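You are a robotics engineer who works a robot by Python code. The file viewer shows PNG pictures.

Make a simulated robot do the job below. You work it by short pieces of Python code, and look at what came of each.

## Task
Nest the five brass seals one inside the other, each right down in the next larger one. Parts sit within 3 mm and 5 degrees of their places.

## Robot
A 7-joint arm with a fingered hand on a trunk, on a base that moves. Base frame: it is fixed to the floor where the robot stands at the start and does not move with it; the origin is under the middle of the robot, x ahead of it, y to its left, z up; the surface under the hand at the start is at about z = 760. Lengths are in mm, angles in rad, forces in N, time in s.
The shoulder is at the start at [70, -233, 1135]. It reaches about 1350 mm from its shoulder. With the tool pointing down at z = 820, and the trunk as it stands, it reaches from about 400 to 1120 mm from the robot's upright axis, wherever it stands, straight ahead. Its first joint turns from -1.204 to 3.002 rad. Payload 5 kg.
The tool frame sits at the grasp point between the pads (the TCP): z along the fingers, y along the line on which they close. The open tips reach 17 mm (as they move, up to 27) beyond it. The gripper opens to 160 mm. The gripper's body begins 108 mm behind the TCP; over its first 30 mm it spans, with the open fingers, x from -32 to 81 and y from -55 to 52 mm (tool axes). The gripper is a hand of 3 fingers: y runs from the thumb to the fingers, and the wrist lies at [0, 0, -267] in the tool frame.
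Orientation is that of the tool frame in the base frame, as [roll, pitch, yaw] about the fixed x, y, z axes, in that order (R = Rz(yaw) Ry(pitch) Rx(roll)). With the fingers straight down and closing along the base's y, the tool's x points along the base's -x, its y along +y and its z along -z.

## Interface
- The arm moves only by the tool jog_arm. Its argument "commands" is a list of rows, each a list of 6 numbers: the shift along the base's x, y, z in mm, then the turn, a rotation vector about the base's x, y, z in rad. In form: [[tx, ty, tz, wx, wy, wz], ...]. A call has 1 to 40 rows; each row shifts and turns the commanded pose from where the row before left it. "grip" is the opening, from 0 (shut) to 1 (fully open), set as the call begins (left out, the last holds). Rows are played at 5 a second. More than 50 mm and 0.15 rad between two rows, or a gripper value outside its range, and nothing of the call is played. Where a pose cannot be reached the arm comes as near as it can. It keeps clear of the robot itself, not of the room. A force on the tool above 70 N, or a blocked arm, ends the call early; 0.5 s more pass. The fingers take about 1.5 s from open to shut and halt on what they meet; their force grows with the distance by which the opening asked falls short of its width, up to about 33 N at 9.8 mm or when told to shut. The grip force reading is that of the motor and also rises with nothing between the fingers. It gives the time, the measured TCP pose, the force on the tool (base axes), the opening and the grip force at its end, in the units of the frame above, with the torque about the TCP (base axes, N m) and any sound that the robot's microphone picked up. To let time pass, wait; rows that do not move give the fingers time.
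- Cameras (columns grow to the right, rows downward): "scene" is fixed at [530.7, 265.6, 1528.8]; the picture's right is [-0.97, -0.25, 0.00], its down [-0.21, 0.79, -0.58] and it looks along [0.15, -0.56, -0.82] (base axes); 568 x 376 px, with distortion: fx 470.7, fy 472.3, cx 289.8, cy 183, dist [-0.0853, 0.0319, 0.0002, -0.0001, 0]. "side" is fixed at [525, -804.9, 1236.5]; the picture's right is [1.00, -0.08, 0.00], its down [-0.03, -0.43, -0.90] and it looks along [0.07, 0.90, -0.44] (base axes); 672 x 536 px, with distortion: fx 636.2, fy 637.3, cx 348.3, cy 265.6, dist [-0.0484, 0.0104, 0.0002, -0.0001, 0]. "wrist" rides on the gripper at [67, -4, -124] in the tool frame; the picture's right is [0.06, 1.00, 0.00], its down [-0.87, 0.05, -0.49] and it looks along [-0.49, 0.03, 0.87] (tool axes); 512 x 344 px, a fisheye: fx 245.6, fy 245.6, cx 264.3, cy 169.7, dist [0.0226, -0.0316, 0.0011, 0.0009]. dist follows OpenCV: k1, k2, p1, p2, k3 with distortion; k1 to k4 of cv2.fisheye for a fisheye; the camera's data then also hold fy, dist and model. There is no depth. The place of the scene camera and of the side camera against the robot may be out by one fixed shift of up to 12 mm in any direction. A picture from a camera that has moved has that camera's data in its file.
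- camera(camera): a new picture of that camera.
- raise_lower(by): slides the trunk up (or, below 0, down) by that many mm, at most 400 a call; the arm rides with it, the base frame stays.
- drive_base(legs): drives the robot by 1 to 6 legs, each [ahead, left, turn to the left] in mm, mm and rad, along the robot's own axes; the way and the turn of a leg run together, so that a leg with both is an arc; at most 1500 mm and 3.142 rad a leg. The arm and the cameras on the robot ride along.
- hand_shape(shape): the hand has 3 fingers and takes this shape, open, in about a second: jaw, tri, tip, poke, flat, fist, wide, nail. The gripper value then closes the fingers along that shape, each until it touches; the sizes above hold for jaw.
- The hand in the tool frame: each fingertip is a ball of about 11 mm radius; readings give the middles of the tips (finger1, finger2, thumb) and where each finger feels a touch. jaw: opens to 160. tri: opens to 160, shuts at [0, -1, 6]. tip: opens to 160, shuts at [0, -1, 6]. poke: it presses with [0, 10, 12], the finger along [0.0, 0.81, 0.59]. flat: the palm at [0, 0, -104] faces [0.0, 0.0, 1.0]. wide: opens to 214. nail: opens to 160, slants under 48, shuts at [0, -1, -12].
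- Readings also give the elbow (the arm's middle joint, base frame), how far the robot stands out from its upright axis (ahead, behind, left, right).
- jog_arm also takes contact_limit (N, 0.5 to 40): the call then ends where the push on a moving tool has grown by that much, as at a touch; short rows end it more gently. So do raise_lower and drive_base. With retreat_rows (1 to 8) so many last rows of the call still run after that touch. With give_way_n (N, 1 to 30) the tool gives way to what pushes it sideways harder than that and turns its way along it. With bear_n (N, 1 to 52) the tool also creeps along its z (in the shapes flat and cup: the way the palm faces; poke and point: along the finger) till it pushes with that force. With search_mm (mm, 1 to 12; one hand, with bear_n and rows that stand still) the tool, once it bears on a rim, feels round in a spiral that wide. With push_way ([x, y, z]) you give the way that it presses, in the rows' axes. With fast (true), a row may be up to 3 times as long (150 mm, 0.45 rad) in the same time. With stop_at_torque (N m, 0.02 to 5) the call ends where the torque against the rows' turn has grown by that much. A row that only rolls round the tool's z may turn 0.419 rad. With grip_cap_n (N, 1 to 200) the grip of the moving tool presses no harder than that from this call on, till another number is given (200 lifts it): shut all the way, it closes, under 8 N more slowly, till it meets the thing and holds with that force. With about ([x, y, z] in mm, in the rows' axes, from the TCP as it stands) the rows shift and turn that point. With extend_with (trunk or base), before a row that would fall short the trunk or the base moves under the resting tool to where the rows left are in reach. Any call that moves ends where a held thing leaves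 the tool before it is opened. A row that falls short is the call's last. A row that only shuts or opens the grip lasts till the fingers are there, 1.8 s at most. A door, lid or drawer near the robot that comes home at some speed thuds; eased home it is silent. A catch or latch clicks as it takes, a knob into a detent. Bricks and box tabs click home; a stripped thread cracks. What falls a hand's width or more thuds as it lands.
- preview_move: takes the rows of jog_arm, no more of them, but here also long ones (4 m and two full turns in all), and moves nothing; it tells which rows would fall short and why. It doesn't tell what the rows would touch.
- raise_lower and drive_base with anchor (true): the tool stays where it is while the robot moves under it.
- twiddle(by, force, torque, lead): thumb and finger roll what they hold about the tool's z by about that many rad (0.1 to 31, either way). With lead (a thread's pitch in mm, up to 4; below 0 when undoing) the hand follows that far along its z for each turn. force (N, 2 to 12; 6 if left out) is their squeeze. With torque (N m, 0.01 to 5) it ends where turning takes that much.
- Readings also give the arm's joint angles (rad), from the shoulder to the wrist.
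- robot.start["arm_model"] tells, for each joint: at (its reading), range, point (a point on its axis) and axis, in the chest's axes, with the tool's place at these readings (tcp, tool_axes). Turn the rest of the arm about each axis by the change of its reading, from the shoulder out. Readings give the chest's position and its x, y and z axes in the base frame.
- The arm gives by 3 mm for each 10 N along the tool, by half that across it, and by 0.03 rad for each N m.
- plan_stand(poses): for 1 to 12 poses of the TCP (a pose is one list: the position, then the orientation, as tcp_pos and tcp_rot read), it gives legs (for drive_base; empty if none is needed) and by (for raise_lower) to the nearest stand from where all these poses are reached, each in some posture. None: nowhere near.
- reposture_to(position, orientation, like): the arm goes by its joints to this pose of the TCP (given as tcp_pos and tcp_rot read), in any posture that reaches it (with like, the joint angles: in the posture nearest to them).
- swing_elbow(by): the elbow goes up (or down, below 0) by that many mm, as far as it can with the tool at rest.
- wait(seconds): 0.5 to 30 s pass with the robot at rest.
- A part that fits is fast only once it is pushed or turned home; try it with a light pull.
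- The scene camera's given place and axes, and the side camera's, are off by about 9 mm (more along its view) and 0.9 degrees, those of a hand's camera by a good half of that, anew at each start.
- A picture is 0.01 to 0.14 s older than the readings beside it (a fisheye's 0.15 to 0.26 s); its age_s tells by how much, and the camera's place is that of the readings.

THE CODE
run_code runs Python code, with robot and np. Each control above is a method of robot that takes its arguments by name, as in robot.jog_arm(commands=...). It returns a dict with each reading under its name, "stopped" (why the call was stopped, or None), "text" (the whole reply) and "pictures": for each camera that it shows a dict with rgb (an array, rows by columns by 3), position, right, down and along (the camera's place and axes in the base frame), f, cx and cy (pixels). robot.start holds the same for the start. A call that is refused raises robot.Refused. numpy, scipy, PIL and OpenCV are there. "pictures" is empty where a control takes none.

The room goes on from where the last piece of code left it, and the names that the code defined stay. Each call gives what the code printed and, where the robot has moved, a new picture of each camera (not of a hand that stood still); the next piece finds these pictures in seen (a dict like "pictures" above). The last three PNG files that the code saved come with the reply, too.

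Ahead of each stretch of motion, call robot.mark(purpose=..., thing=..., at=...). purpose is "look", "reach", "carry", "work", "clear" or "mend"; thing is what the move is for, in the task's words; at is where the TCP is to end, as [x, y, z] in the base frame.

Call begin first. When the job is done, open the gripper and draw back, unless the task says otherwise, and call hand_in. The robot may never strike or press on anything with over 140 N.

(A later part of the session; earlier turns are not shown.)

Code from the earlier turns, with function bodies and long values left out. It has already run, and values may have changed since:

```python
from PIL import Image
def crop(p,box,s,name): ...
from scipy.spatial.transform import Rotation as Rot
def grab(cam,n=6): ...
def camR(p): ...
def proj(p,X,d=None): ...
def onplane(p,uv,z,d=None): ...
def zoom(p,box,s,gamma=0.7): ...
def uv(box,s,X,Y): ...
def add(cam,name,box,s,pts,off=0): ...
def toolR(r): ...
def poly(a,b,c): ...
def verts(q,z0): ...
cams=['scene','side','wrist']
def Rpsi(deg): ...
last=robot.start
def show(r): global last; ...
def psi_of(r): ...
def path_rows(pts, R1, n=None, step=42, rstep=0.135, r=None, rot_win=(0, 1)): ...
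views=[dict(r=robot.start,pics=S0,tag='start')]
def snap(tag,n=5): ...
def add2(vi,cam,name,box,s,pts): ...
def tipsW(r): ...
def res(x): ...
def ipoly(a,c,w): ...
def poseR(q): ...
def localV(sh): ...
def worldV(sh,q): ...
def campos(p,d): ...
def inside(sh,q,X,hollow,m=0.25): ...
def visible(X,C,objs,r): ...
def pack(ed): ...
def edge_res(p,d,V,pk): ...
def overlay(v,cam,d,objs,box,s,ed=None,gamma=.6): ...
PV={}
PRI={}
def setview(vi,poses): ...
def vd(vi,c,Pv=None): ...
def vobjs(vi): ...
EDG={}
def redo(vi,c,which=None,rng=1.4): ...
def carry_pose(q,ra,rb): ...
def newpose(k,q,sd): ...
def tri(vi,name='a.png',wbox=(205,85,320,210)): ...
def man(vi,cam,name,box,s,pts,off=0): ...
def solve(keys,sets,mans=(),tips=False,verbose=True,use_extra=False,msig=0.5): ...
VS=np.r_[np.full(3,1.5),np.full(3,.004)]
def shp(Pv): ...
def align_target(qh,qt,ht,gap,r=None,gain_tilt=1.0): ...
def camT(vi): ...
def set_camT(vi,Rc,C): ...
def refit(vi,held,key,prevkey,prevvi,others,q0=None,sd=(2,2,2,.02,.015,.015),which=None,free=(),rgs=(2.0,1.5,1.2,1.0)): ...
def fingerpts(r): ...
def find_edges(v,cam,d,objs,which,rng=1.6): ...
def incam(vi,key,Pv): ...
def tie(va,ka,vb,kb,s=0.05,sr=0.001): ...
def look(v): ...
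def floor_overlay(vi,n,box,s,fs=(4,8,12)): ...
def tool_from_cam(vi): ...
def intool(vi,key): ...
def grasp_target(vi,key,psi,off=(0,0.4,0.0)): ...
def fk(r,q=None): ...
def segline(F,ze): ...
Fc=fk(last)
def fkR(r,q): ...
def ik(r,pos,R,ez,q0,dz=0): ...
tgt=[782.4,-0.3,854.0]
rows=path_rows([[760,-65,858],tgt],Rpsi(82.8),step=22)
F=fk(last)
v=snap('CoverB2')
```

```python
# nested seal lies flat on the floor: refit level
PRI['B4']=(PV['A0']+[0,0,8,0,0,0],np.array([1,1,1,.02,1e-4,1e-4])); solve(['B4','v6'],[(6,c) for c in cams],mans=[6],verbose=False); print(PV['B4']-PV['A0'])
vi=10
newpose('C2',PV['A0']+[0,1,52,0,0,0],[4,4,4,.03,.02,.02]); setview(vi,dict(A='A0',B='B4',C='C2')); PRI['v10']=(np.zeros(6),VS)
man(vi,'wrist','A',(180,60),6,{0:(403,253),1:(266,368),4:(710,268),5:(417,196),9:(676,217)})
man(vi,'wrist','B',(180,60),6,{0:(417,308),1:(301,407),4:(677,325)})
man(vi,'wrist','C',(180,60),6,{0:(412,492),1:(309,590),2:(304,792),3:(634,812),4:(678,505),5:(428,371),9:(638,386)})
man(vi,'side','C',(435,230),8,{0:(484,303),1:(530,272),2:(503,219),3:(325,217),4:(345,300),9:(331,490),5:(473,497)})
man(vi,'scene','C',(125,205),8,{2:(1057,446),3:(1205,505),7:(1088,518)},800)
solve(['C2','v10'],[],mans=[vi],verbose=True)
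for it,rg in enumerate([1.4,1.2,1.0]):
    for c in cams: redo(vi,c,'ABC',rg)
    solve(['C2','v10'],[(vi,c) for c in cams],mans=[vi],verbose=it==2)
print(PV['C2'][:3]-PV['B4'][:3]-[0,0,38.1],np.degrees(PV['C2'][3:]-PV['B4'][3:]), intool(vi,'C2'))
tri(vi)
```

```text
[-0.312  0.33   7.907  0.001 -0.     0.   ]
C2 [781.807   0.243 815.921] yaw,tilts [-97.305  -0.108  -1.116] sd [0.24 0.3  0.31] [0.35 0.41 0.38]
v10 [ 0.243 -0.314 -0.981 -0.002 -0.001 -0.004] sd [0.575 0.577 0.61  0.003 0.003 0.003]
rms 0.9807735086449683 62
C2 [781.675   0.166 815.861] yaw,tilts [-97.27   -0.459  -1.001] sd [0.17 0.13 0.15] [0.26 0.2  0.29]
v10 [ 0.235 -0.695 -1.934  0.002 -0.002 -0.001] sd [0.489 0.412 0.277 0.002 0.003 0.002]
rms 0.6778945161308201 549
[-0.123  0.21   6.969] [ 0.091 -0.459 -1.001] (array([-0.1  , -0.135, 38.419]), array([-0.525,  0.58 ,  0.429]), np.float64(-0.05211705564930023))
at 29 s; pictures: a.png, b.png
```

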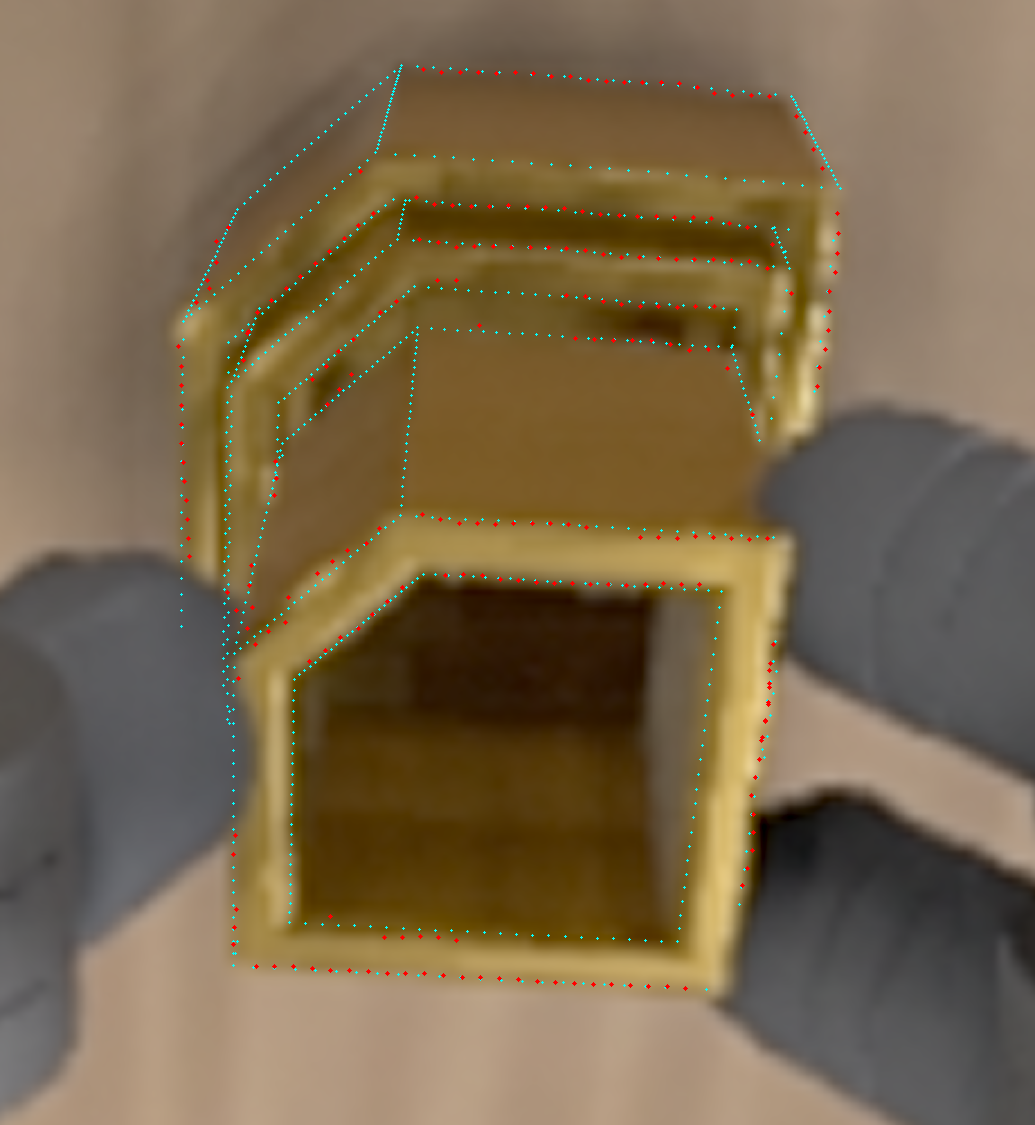

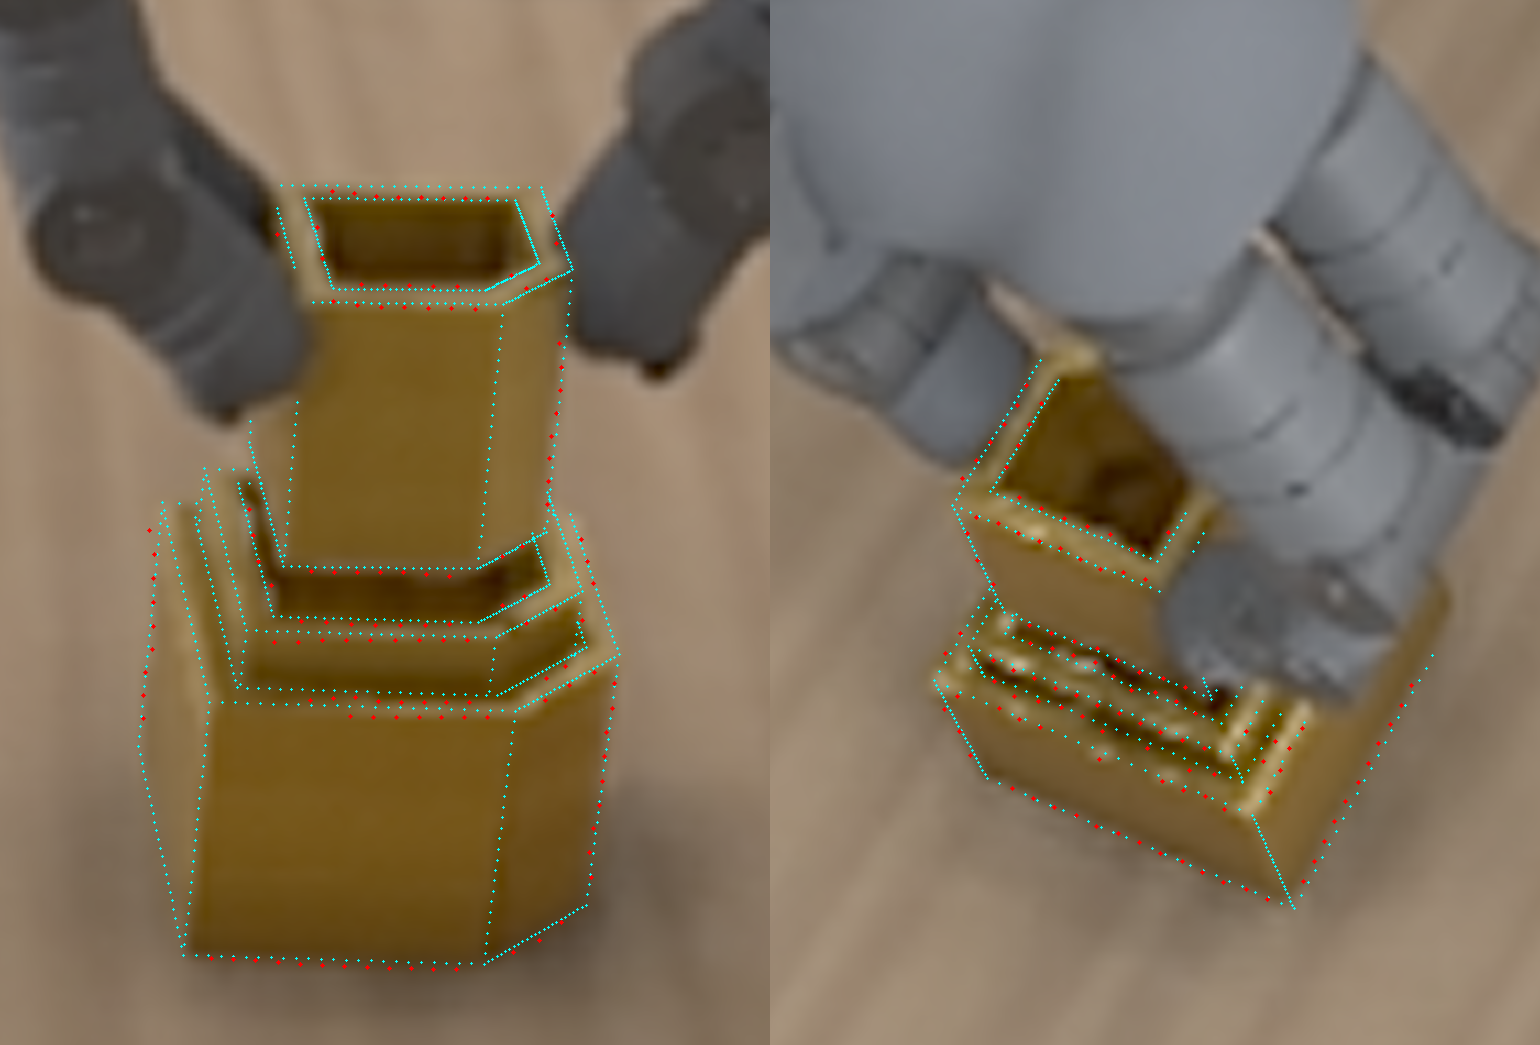

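```python
p=np.array(last['tcp_pos'])
robot.mark(purpose="carry",thing="third brass seal",at=list(p+[0.5,-0.3,-26]))
rows=[[0.45,-0.3,-3,0.003,0.009,0],[0,0,-3,0,0,0],[0,0,-3,0,0,0],[0,0,-3,0,0,0],[0,0,-4,0,0,0],[0,0,-4,0,0,0],[0,0,-4,0,0,0],[0,0,-2,0,0,0]]
show(robot.jog_arm(commands=rows,contact_limit=5)); print(last['stopped'])
v=snap('Cin',3); look(v)
```

```text
t: 31.6
tcp_pos: [782.6, 0.6, 826.9]
tcp_rot: [3.136, -0.001, -1.698]
wrist_force: [0.4, -0.2, -2.2]
ft_torque: [0.03, -0.01, 0.01]
gripper_width: 31.7
grasp_force: 18.4
shape: jaw
fingertips: [[15.6, 26.2, 5.9], [-14.4, 25.5, 6.4], [-0.5, -26.6, 3.6]]
touch: [[14.8, 18.4, 6.4], [-14.8, 18.2, 6.5], [0.2, -17.8, 3.6]]
joint angles: [2.211, 0.253, -2.094, 1.651, -1.182, 0.588, -0.094]
joints allow a turn about the tool's z of: [3.142, -3.142]
robot x, y, heading: [2.2, -0.2, 0.004]
chest position: [4.8, -1.8, 975.0]
stops so far: 1
psi 82.71 z axis [-0.006 -0.    -1.   ]
None
at 32 s; pictures: scene, wrist, side, a.png, b.png
```

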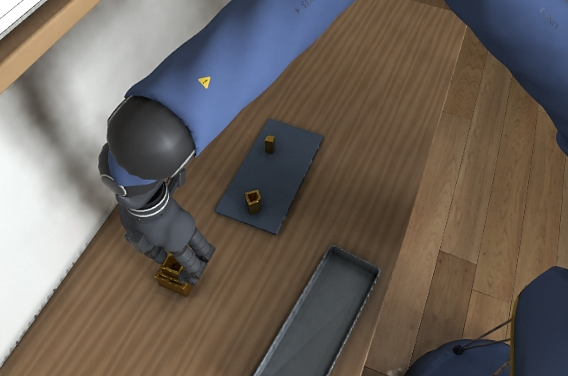

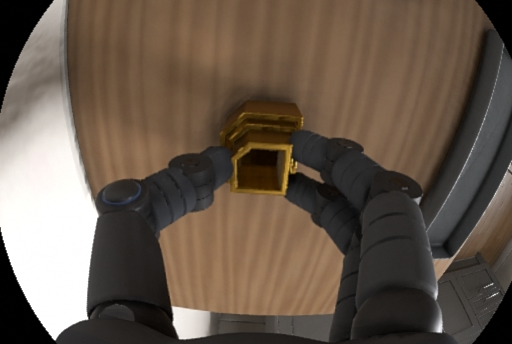

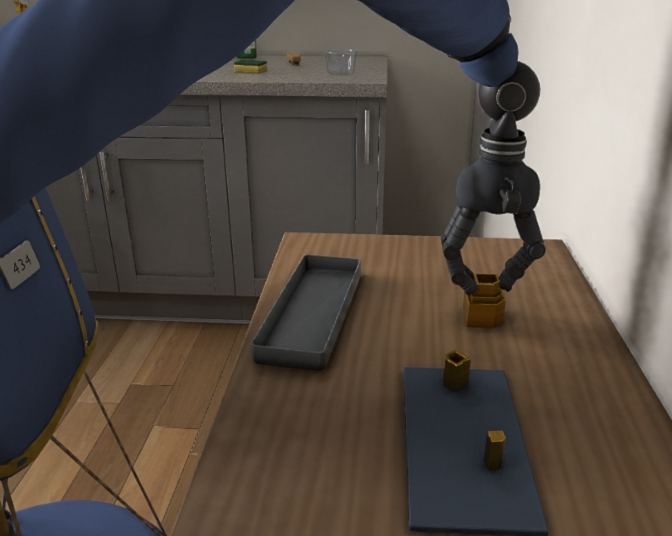

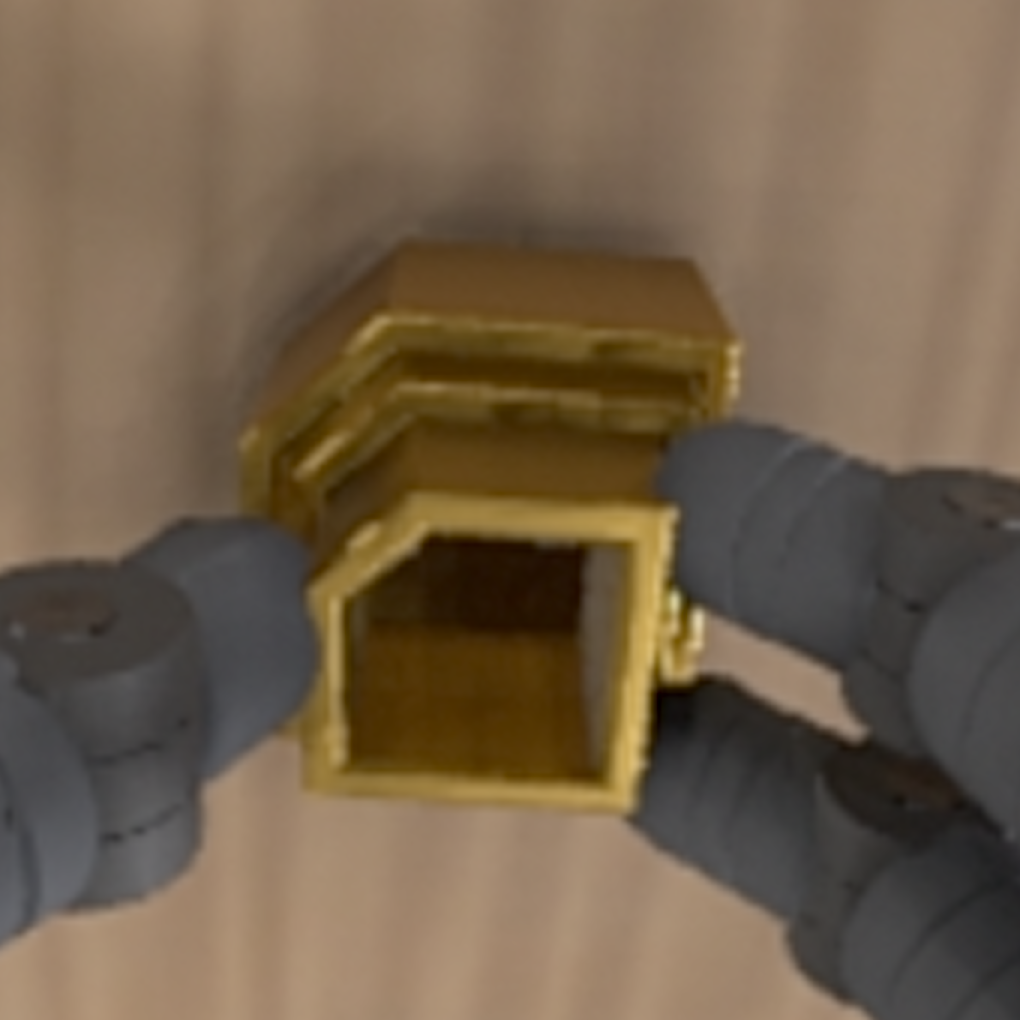

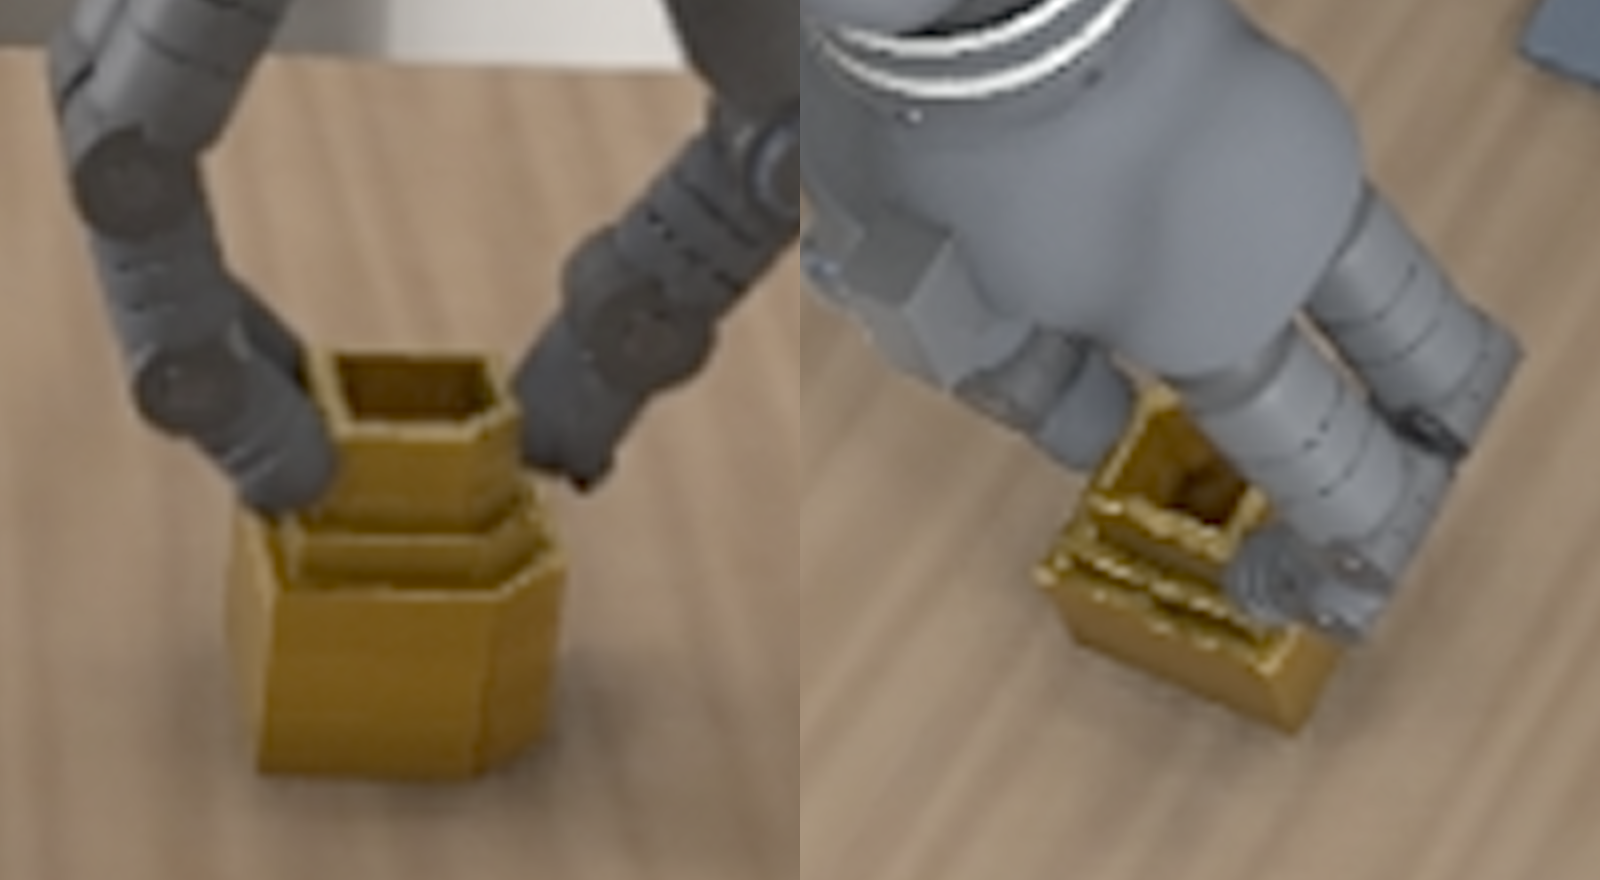

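```python
robot.mark(purpose="clear",thing="third brass seal",at=last['tcp_pos'])
show(robot.jog_arm(commands=[[0]*6],grip=0.33))
v=snap('Cdown'); look(v); vi=len(views)-1
def nestfit(vi,n,key,base,poses,which):
    newpose(key,PV[base]+[0,0,8,0,0,0],[.6,.6,3,.02,1e-4,1e-4]); setview(vi,{**poses,n:key}); PRI['v%d'%vi]=(np.zeros(6),VS)
    # coarse camera start: try small shifts, keep the one with most edges found
    best=None
    for dx in (-1.5,0,1.5):
        for dy in (-1.5,0,1.5):
            PV['v%d'%vi]=np.array([dx,dy,0,0,0,0.]); k=len(redo(vi,'wrist',which,1.0))
            if best is None or k>best[0]: best=(k,PV['v%d'%vi].copy())
    PV['v%d'%vi]=best[1]
    for it,rg in enumerate([1.6,1.3,1.0,1.0]):
        for c in cams: redo(vi,c,which,rg)
        solve([key,'v%d'%vi],[(vi,c) for c in cams],mans=[vi],verbose=it==3)
    print(PV[key][:3]-PV[base][:3],np.degrees(PV[key][3:]-PV[base][3:]))
nestfit(vi,'C','C4','B4',dict(A='A0',B='B4'),'ABC'); tri(vi)
```

```text
t: 32.7
tcp_pos: [782.2, -0.7, 827.4]
tcp_rot: [3.136, -0.001, -1.698]
wrist_force: [1.4, 0.2, 0.1]
mean force: [0.16, 0.21, -1.01]
ft_torque: [-0.01, 0.01, 0.03]
gripper_width: 51.4
grasp_force: 0.0
shape: jaw
fingertips: [[15.1, 37.0, 7.3], [-14.6, 37.2, 5.8], [-0.5, -38.7, 5.5]]
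joint angles: [2.211, 0.253, -2.094, 1.649, -1.183, 0.59, -0.094]
joints allow a turn about the tool's z of: [3.142, -3.142]
robot x, y, heading: [2.2, -0.2, 0.004]
chest position: [4.6, -1.8, 975.0]
stops so far: 1
psi 82.71 z axis [-0.006 -0.    -1.   ]
C4 [782.251   0.38  778.768] yaw,tilts [-97.416  -0.     -0.   ] sd [0.09 0.11 0.18] [0.31 0.01 0.01]
v12 [ 0.87  -1.379 -1.42   0.002  0.001  0.002] sd [0.514 0.412 0.235 0.002 0.003 0.002]
rms 0.6500094294977617 541
[0.454 0.424 7.975] [-0.055 -0.     0.   ]
at 33 s; pictures: scene, wrist, side, a.png, b.png
```

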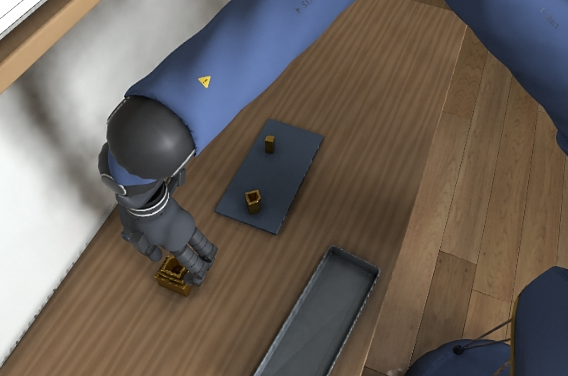

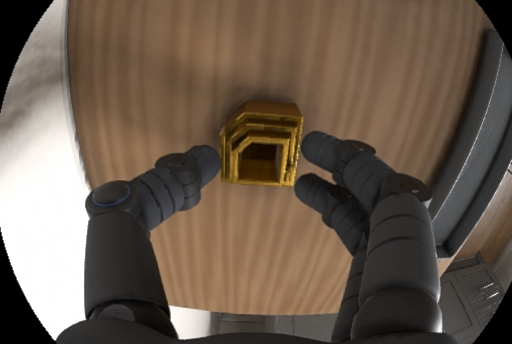

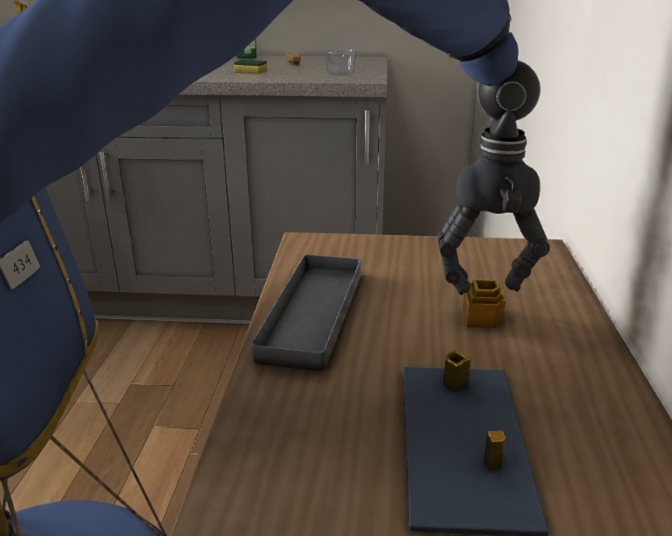

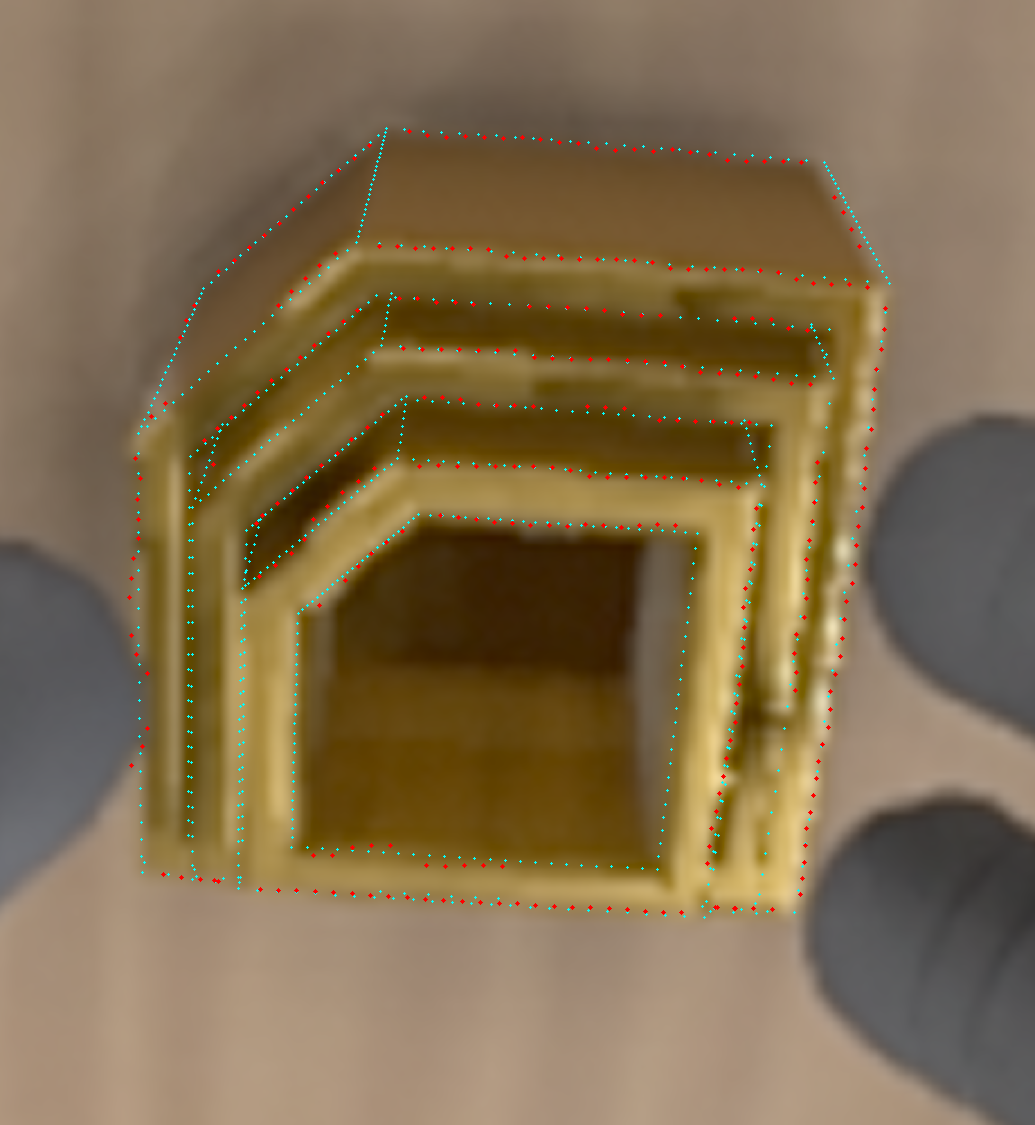

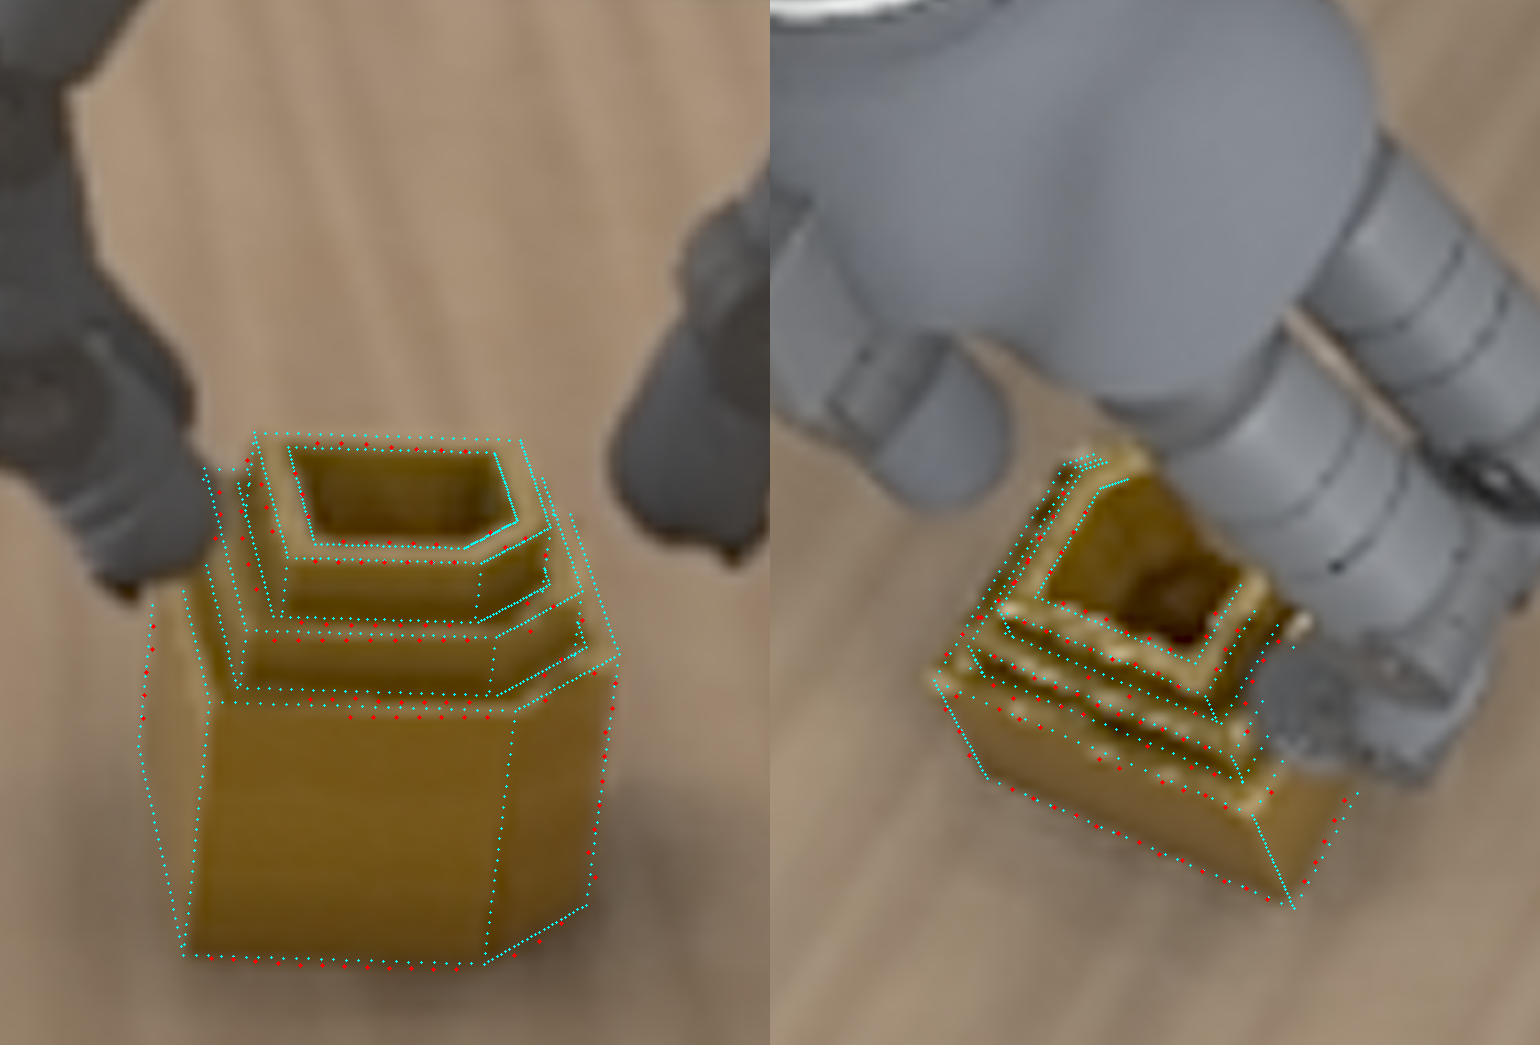

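```python
p=np.array(last['tcp_pos'])
t1=p+[-6,-12,26]
robot.mark(purpose="clear",thing="third brass seal",at=list(t1))
show(robot.jog_arm(commands=path_rows([p+[0,0,18],t1],toolR(last),n=3)))
tgt=[698.5,-168.3,848]
robot.mark(purpose="reach",thing="fourth brass seal",at=tgt)
show(robot.hand_shape(shape='tip'))
rows=path_rows([[735,-85,865],[698.5,-168.3,868],tgt],Rpsi(36.5),step=34)
show(robot.jog_arm(commands=rows,grip=0.29))
v=snap('aboveD')
Image.fromarray(zoom(v['pics']['wrist'],(150,40,400,260),5)).save('a.png')
Image.fromarray(np.hstack([zoom(v['pics']['side'],(390,230,540,410),5,0.6),zoom(v['pics']['scene'],(180,80,330,260),5,0.6)])).save('b.png')
```

```text
t: 34.5
tcp_pos: [776.4, -12.0, 855.4]
tcp_rot: [3.136, -0.001, -1.698]
wrist_force: [0.2, -0.5, -0.2]
ft_torque: [-0.01, -0.03, 0.0]
gripper_width: 51.6
grasp_force: 0.1
shape: jaw
fingertips: [[15.1, 37.0, 7.3], [-14.6, 37.2, 5.8], [-0.5, -38.7, 5.5]]
joint angles: [2.244, 0.272, -2.086, 1.658, -1.208, 0.616, -0.113]
joints allow a turn about the tool's z of: [3.142, -3.142]
robot x, y, heading: [2.2, -0.2, 0.004]
chest position: [4.4, -1.9, 975.0]
stops so far: 1
psi 82.71 z axis [-0.006 -0.    -1.   ]
t: 35.4
tcp_pos: [776.2, -12.1, 855.0]
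tcp_rot: [3.136, -0.001, -1.698]
wrist_force: [-0.5, -0.1, 0.4]
ft_torque: [-0.02, 0.0, 0.01]
gripper_width: 159.5
grasp_force: 0.0
shape: tip
fingertips: [[15.0, 88.5, 7.0], [-15.0, 89.0, 6.5], [0.3, -89.6, 5.9]]
joint angles: [2.244, 0.272, -2.086, 1.66, -1.208, 0.616, -0.113]
robot x, y, heading: [2.2, -0.2, 0.004]
chest position: [4.5, -1.9, 975.0]
stops so far: 1
psi 82.71 z axis [-0.006 -0.    -1.   ]
t: 38.2
tcp_pos: [697.2, -166.7, 845.9]
tcp_rot: [3.14, 0.003, -2.505]
wrist_force: [-0.2, -0.1, 0.7]
ft_torque: [0.02, -0.03, 0.03]
gripper_width: 45.9
grasp_force: 0.0
shape: tip
fingertips: [[15.4, 33.1, 6.1], [-14.3, 32.9, 6.3], [0.1, -34.1, 4.8]]
joint angles: [2.325, 0.574, -2.119, 1.955, -1.246, 0.529, 0.661]
joints allow a turn about the tool's z of: [2.269, -3.665]
robot x, y, heading: [2.2, -0.2, 0.004]
chest position: [4.6, -4.3, 974.1]
stops so far: 1
psi 36.47 z axis [ 0.001  0.003 -1.   ]
at 38 s; pictures: scene, wrist, side, a.png, b.png
```

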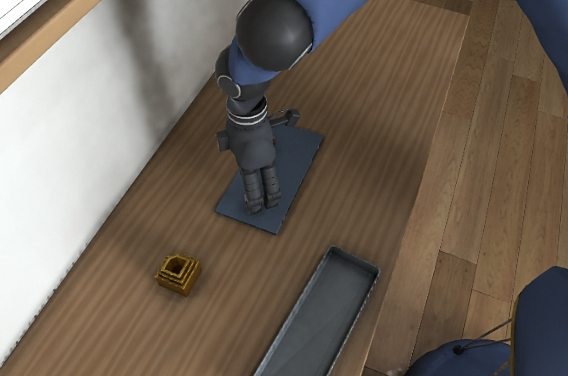

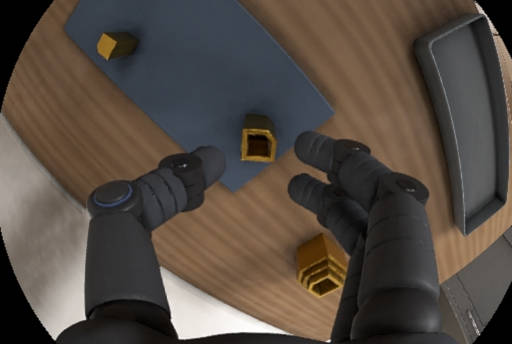

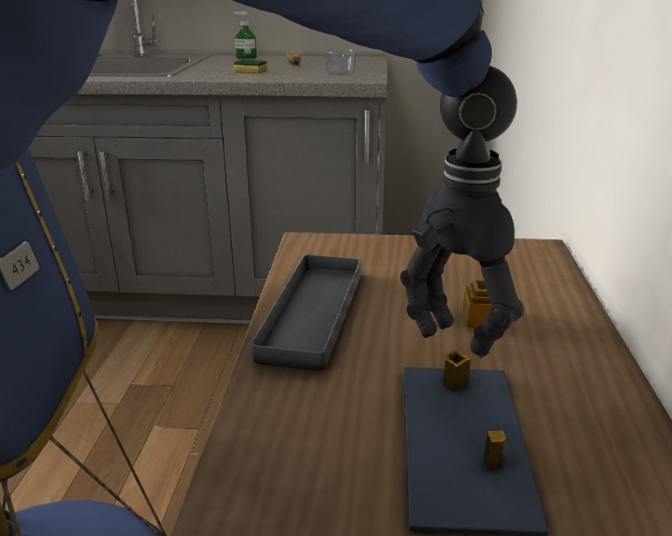

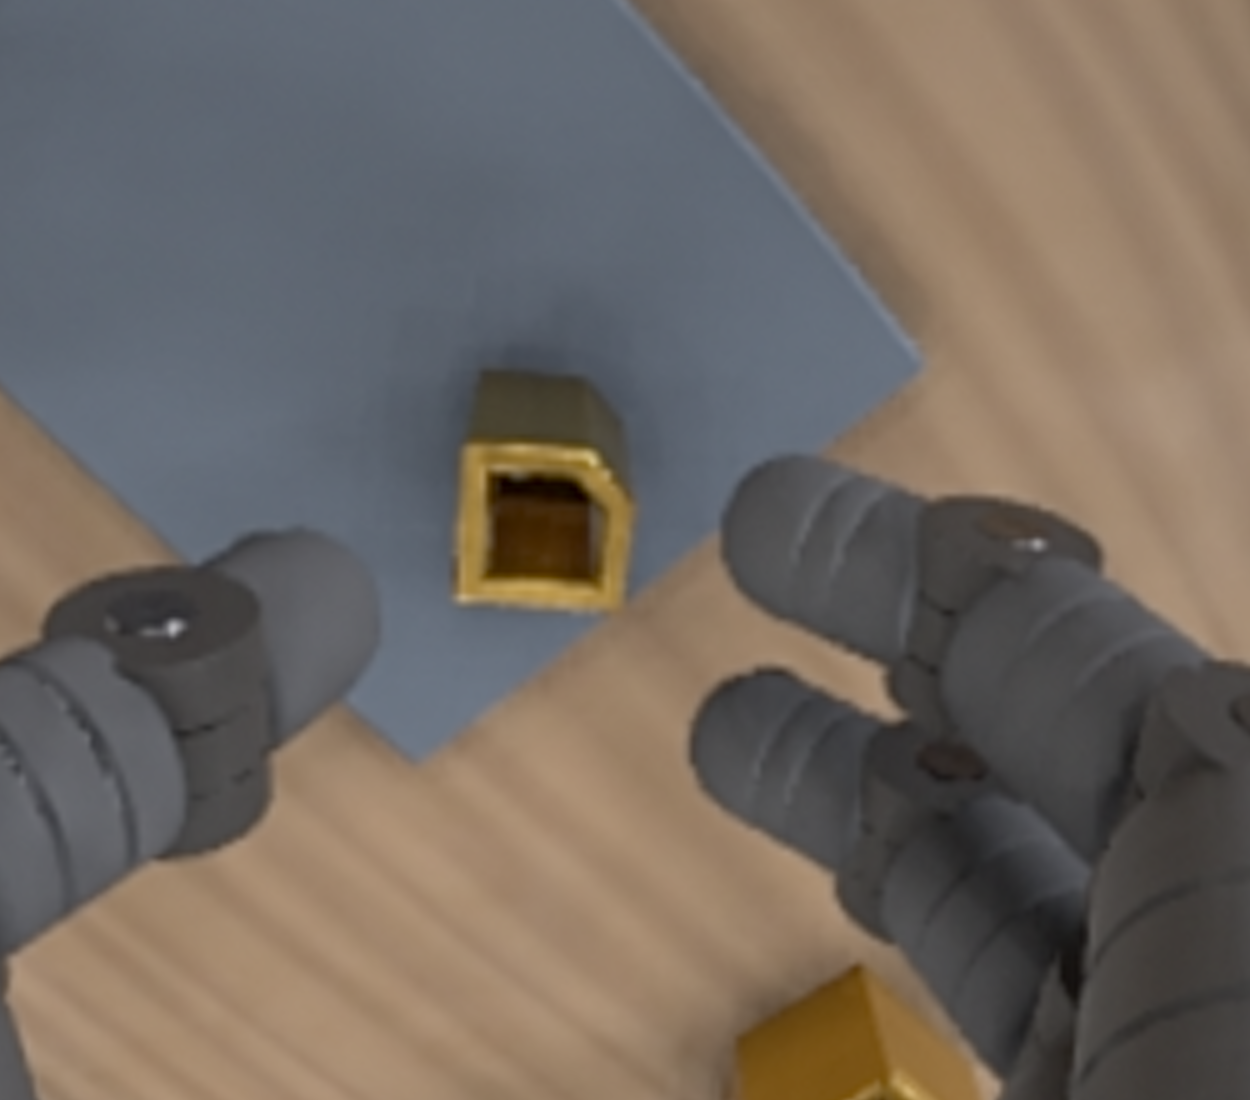

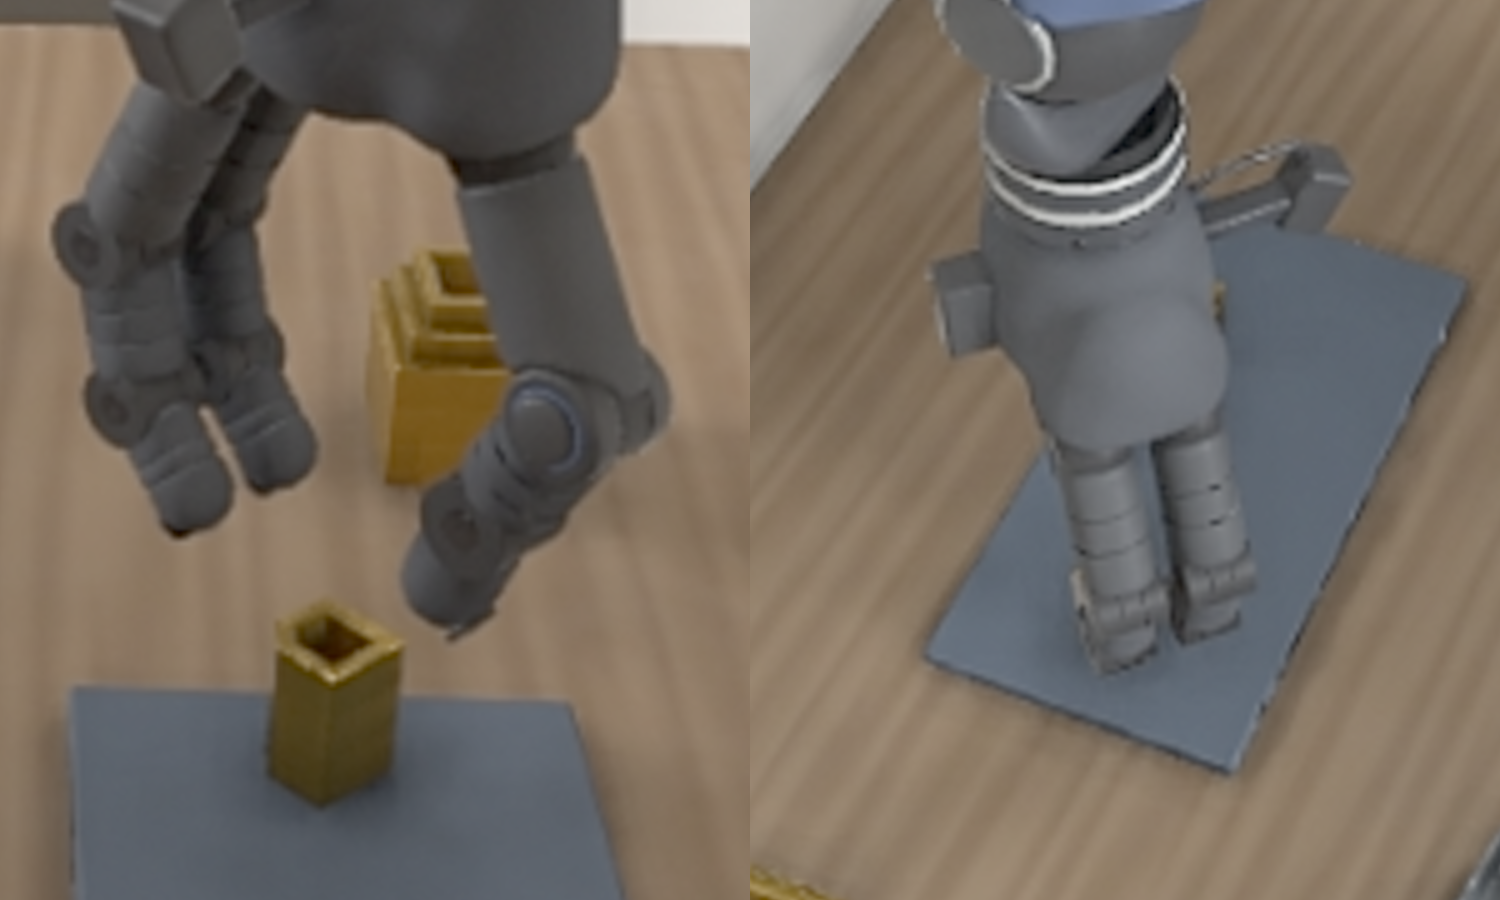

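```python
vi=len(views)-1
setview(vi,dict(D='D0',E='E0')); PRI['v%d'%vi]=(np.zeros(6),np.r_[np.full(3,1.2),np.full(3,.003)])
man(vi,'wrist','D',(150,40),5,{0:(635,497),1:(595,446),2:(462,440),3:(454,604),4:(622,612),7:(482,369),6:(583,376)})
solve(['v%d'%vi],[],mans=[vi],verbose=False)
for rg in(1.3,1.0):
    redo(vi,'wrist','DE',rg); redo(0,'side','D',1.0); redo(0,'scene','D',1.0);  redo(1,'wrist','BCDE',1.0); redo(2,'wrist','BCDE',1.0); redo(7,'wrist','CE',1.0)
    solve(['v%d'%vi,'D0','E0'],[(vi,'wrist'),(0,'side'),(0,'scene'),(0,'wrist'),(1,'wrist'),(2,'wrist'),(7,'wrist')],mans=[vi],verbose=rg==1.0)
print(intool(vi,'D0'), tool_from_cam(vi)[0]-last['tcp_pos'])
Image.fromarray(overlay(views[vi],'wrist',vd(vi,'wrist'),vobjs(vi),(220,100,300,180),12,EDG[vi,'wrist'][0])).save('a.png')
p1,R1=grasp_target(vi,'D0',np.degrees(PV['D0'][3])-180,off=(0,0.4,-0.3))
print(p1,np.degrees(Rot.from_matrix(R1@toolR(last).T).as_rotvec()))
```

```text
v13 [ 0.169  0.594 -1.689 -0.001  0.001 -0.001] sd [0.457 0.428 0.374 0.002 0.002 0.001]
D0 [ 698.551 -167.764  771.229] yaw,tilts [125.872   0.     -0.   ] sd [0.07 0.14 0.13] [0.31 0.01 0.01]
E0 [ 707.984 -310.105  771.57 ] yaw,tilts [-89.206  -0.      0.   ] sd [0.1  0.09 0.28] [0.59 0.01 0.01]
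rms 0.5375802827165368 1527
(array([-0.506, -0.814, 75.527]), array([-0.627, -0.724, 37.528]), np.float64(90.42492280827786)) [ 0.375 -0.993  0.856]
[ 697.852 -167.005  808.073] [ -0.118   0.223 -90.425]
at 38 s; pictures: a.png
```

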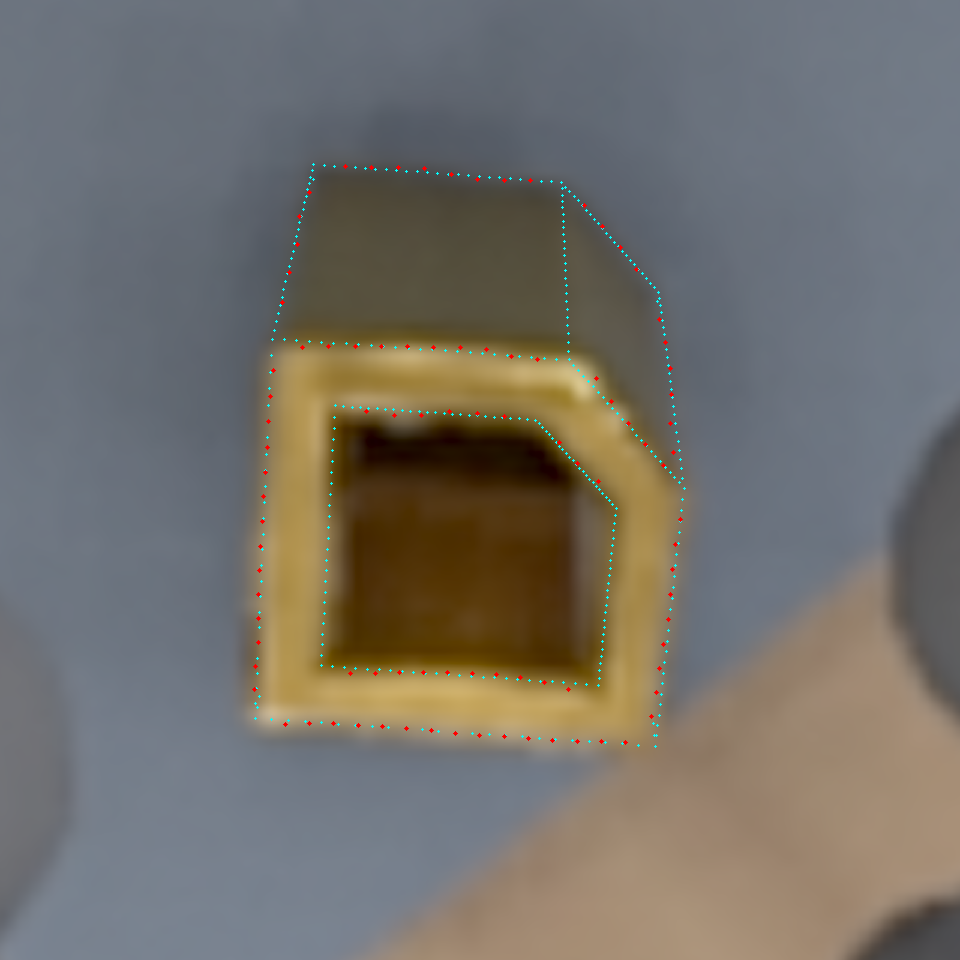

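```python
robot.mark(purpose="reach",thing="fourth brass seal",at=list(p1))
rows=path_rows([p1],R1,step=16,rstep=0.148,rot_win=(0,1)); print(len(rows))
show(robot.jog_arm(commands=rows))
v=snap('atD'); vi=len(views)-1
def camfit(vi,poses,which,grid=(-1.5,0,1.5)):
    setview(vi,poses); PRI['v%d'%vi]=(np.zeros(6),np.r_[np.full(3,1.2),np.full(3,.003)]); best=None
    for dx in grid:
        for dy in grid:
            PV['v%d'%vi]=np.array([dx,dy,0,0,0,0.]); ed=redo(vi,'wrist',which,1.0); k=sum(e[8]=='t' for e in ed)+.3*len(ed)
            if best is None or k>best[0]: best=(k,PV['v%d'%vi].copy())
    PV['v%d'%vi]=best[1]
    for rg in (1.8,1.4,1.0):
        redo(vi,'wrist',which,rg); solve(['v%d'%vi],[(vi,'wrist')],mans=[vi],verbose=rg==1.0)
camfit(vi,dict(D='D0'),'D')
print(intool(vi,'D0'))
Image.fromarray(overlay(views[vi],'wrist',vd(vi,'wrist'),vobjs(vi),(190,100,340,220),8,EDG[vi,'wrist'][0])).save('a.png')
```

```text
14
t: 41.4
tcp_pos: [699.2, -168.8, 808.1]
tcp_rot: [3.14, -0.006, 2.204]
wrist_force: [-0.2, -0.5, 0.5]
ft_torque: [-0.02, 0.01, 0.03]
gripper_width: 46.1
grasp_force: 0.1
shape: tip
fingertips: [[14.9, 33.7, 6.8], [-15.0, 33.9, 5.4], [-0.2, -35.4, 5.2]]
joint angles: [2.239, 0.597, -2.073, 1.969, -1.267, 0.457, 2.241]
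joints allow a turn about the tool's z of: [0.698, -5.236]
robot x, y, heading: [2.2, -0.2, 0.004]
chest position: [4.7, -4.4, 973.8]
stops so far: 1
psi -53.72 z axis [-0.002  0.006 -1.   ]
v14 [ 0.013 -0.474 -1.61   0.001 -0.     0.003] sd [0.413 0.384 0.427 0.003 0.003 0.003]
rms 0.5976195859913773 123
(array([ 0.15 ,  0.012, 38.073]), array([0.299, 0.086, 0.073]), np.float64(0.5102452863415304))
at 41 s; pictures: scene, wrist, side, a.png
```

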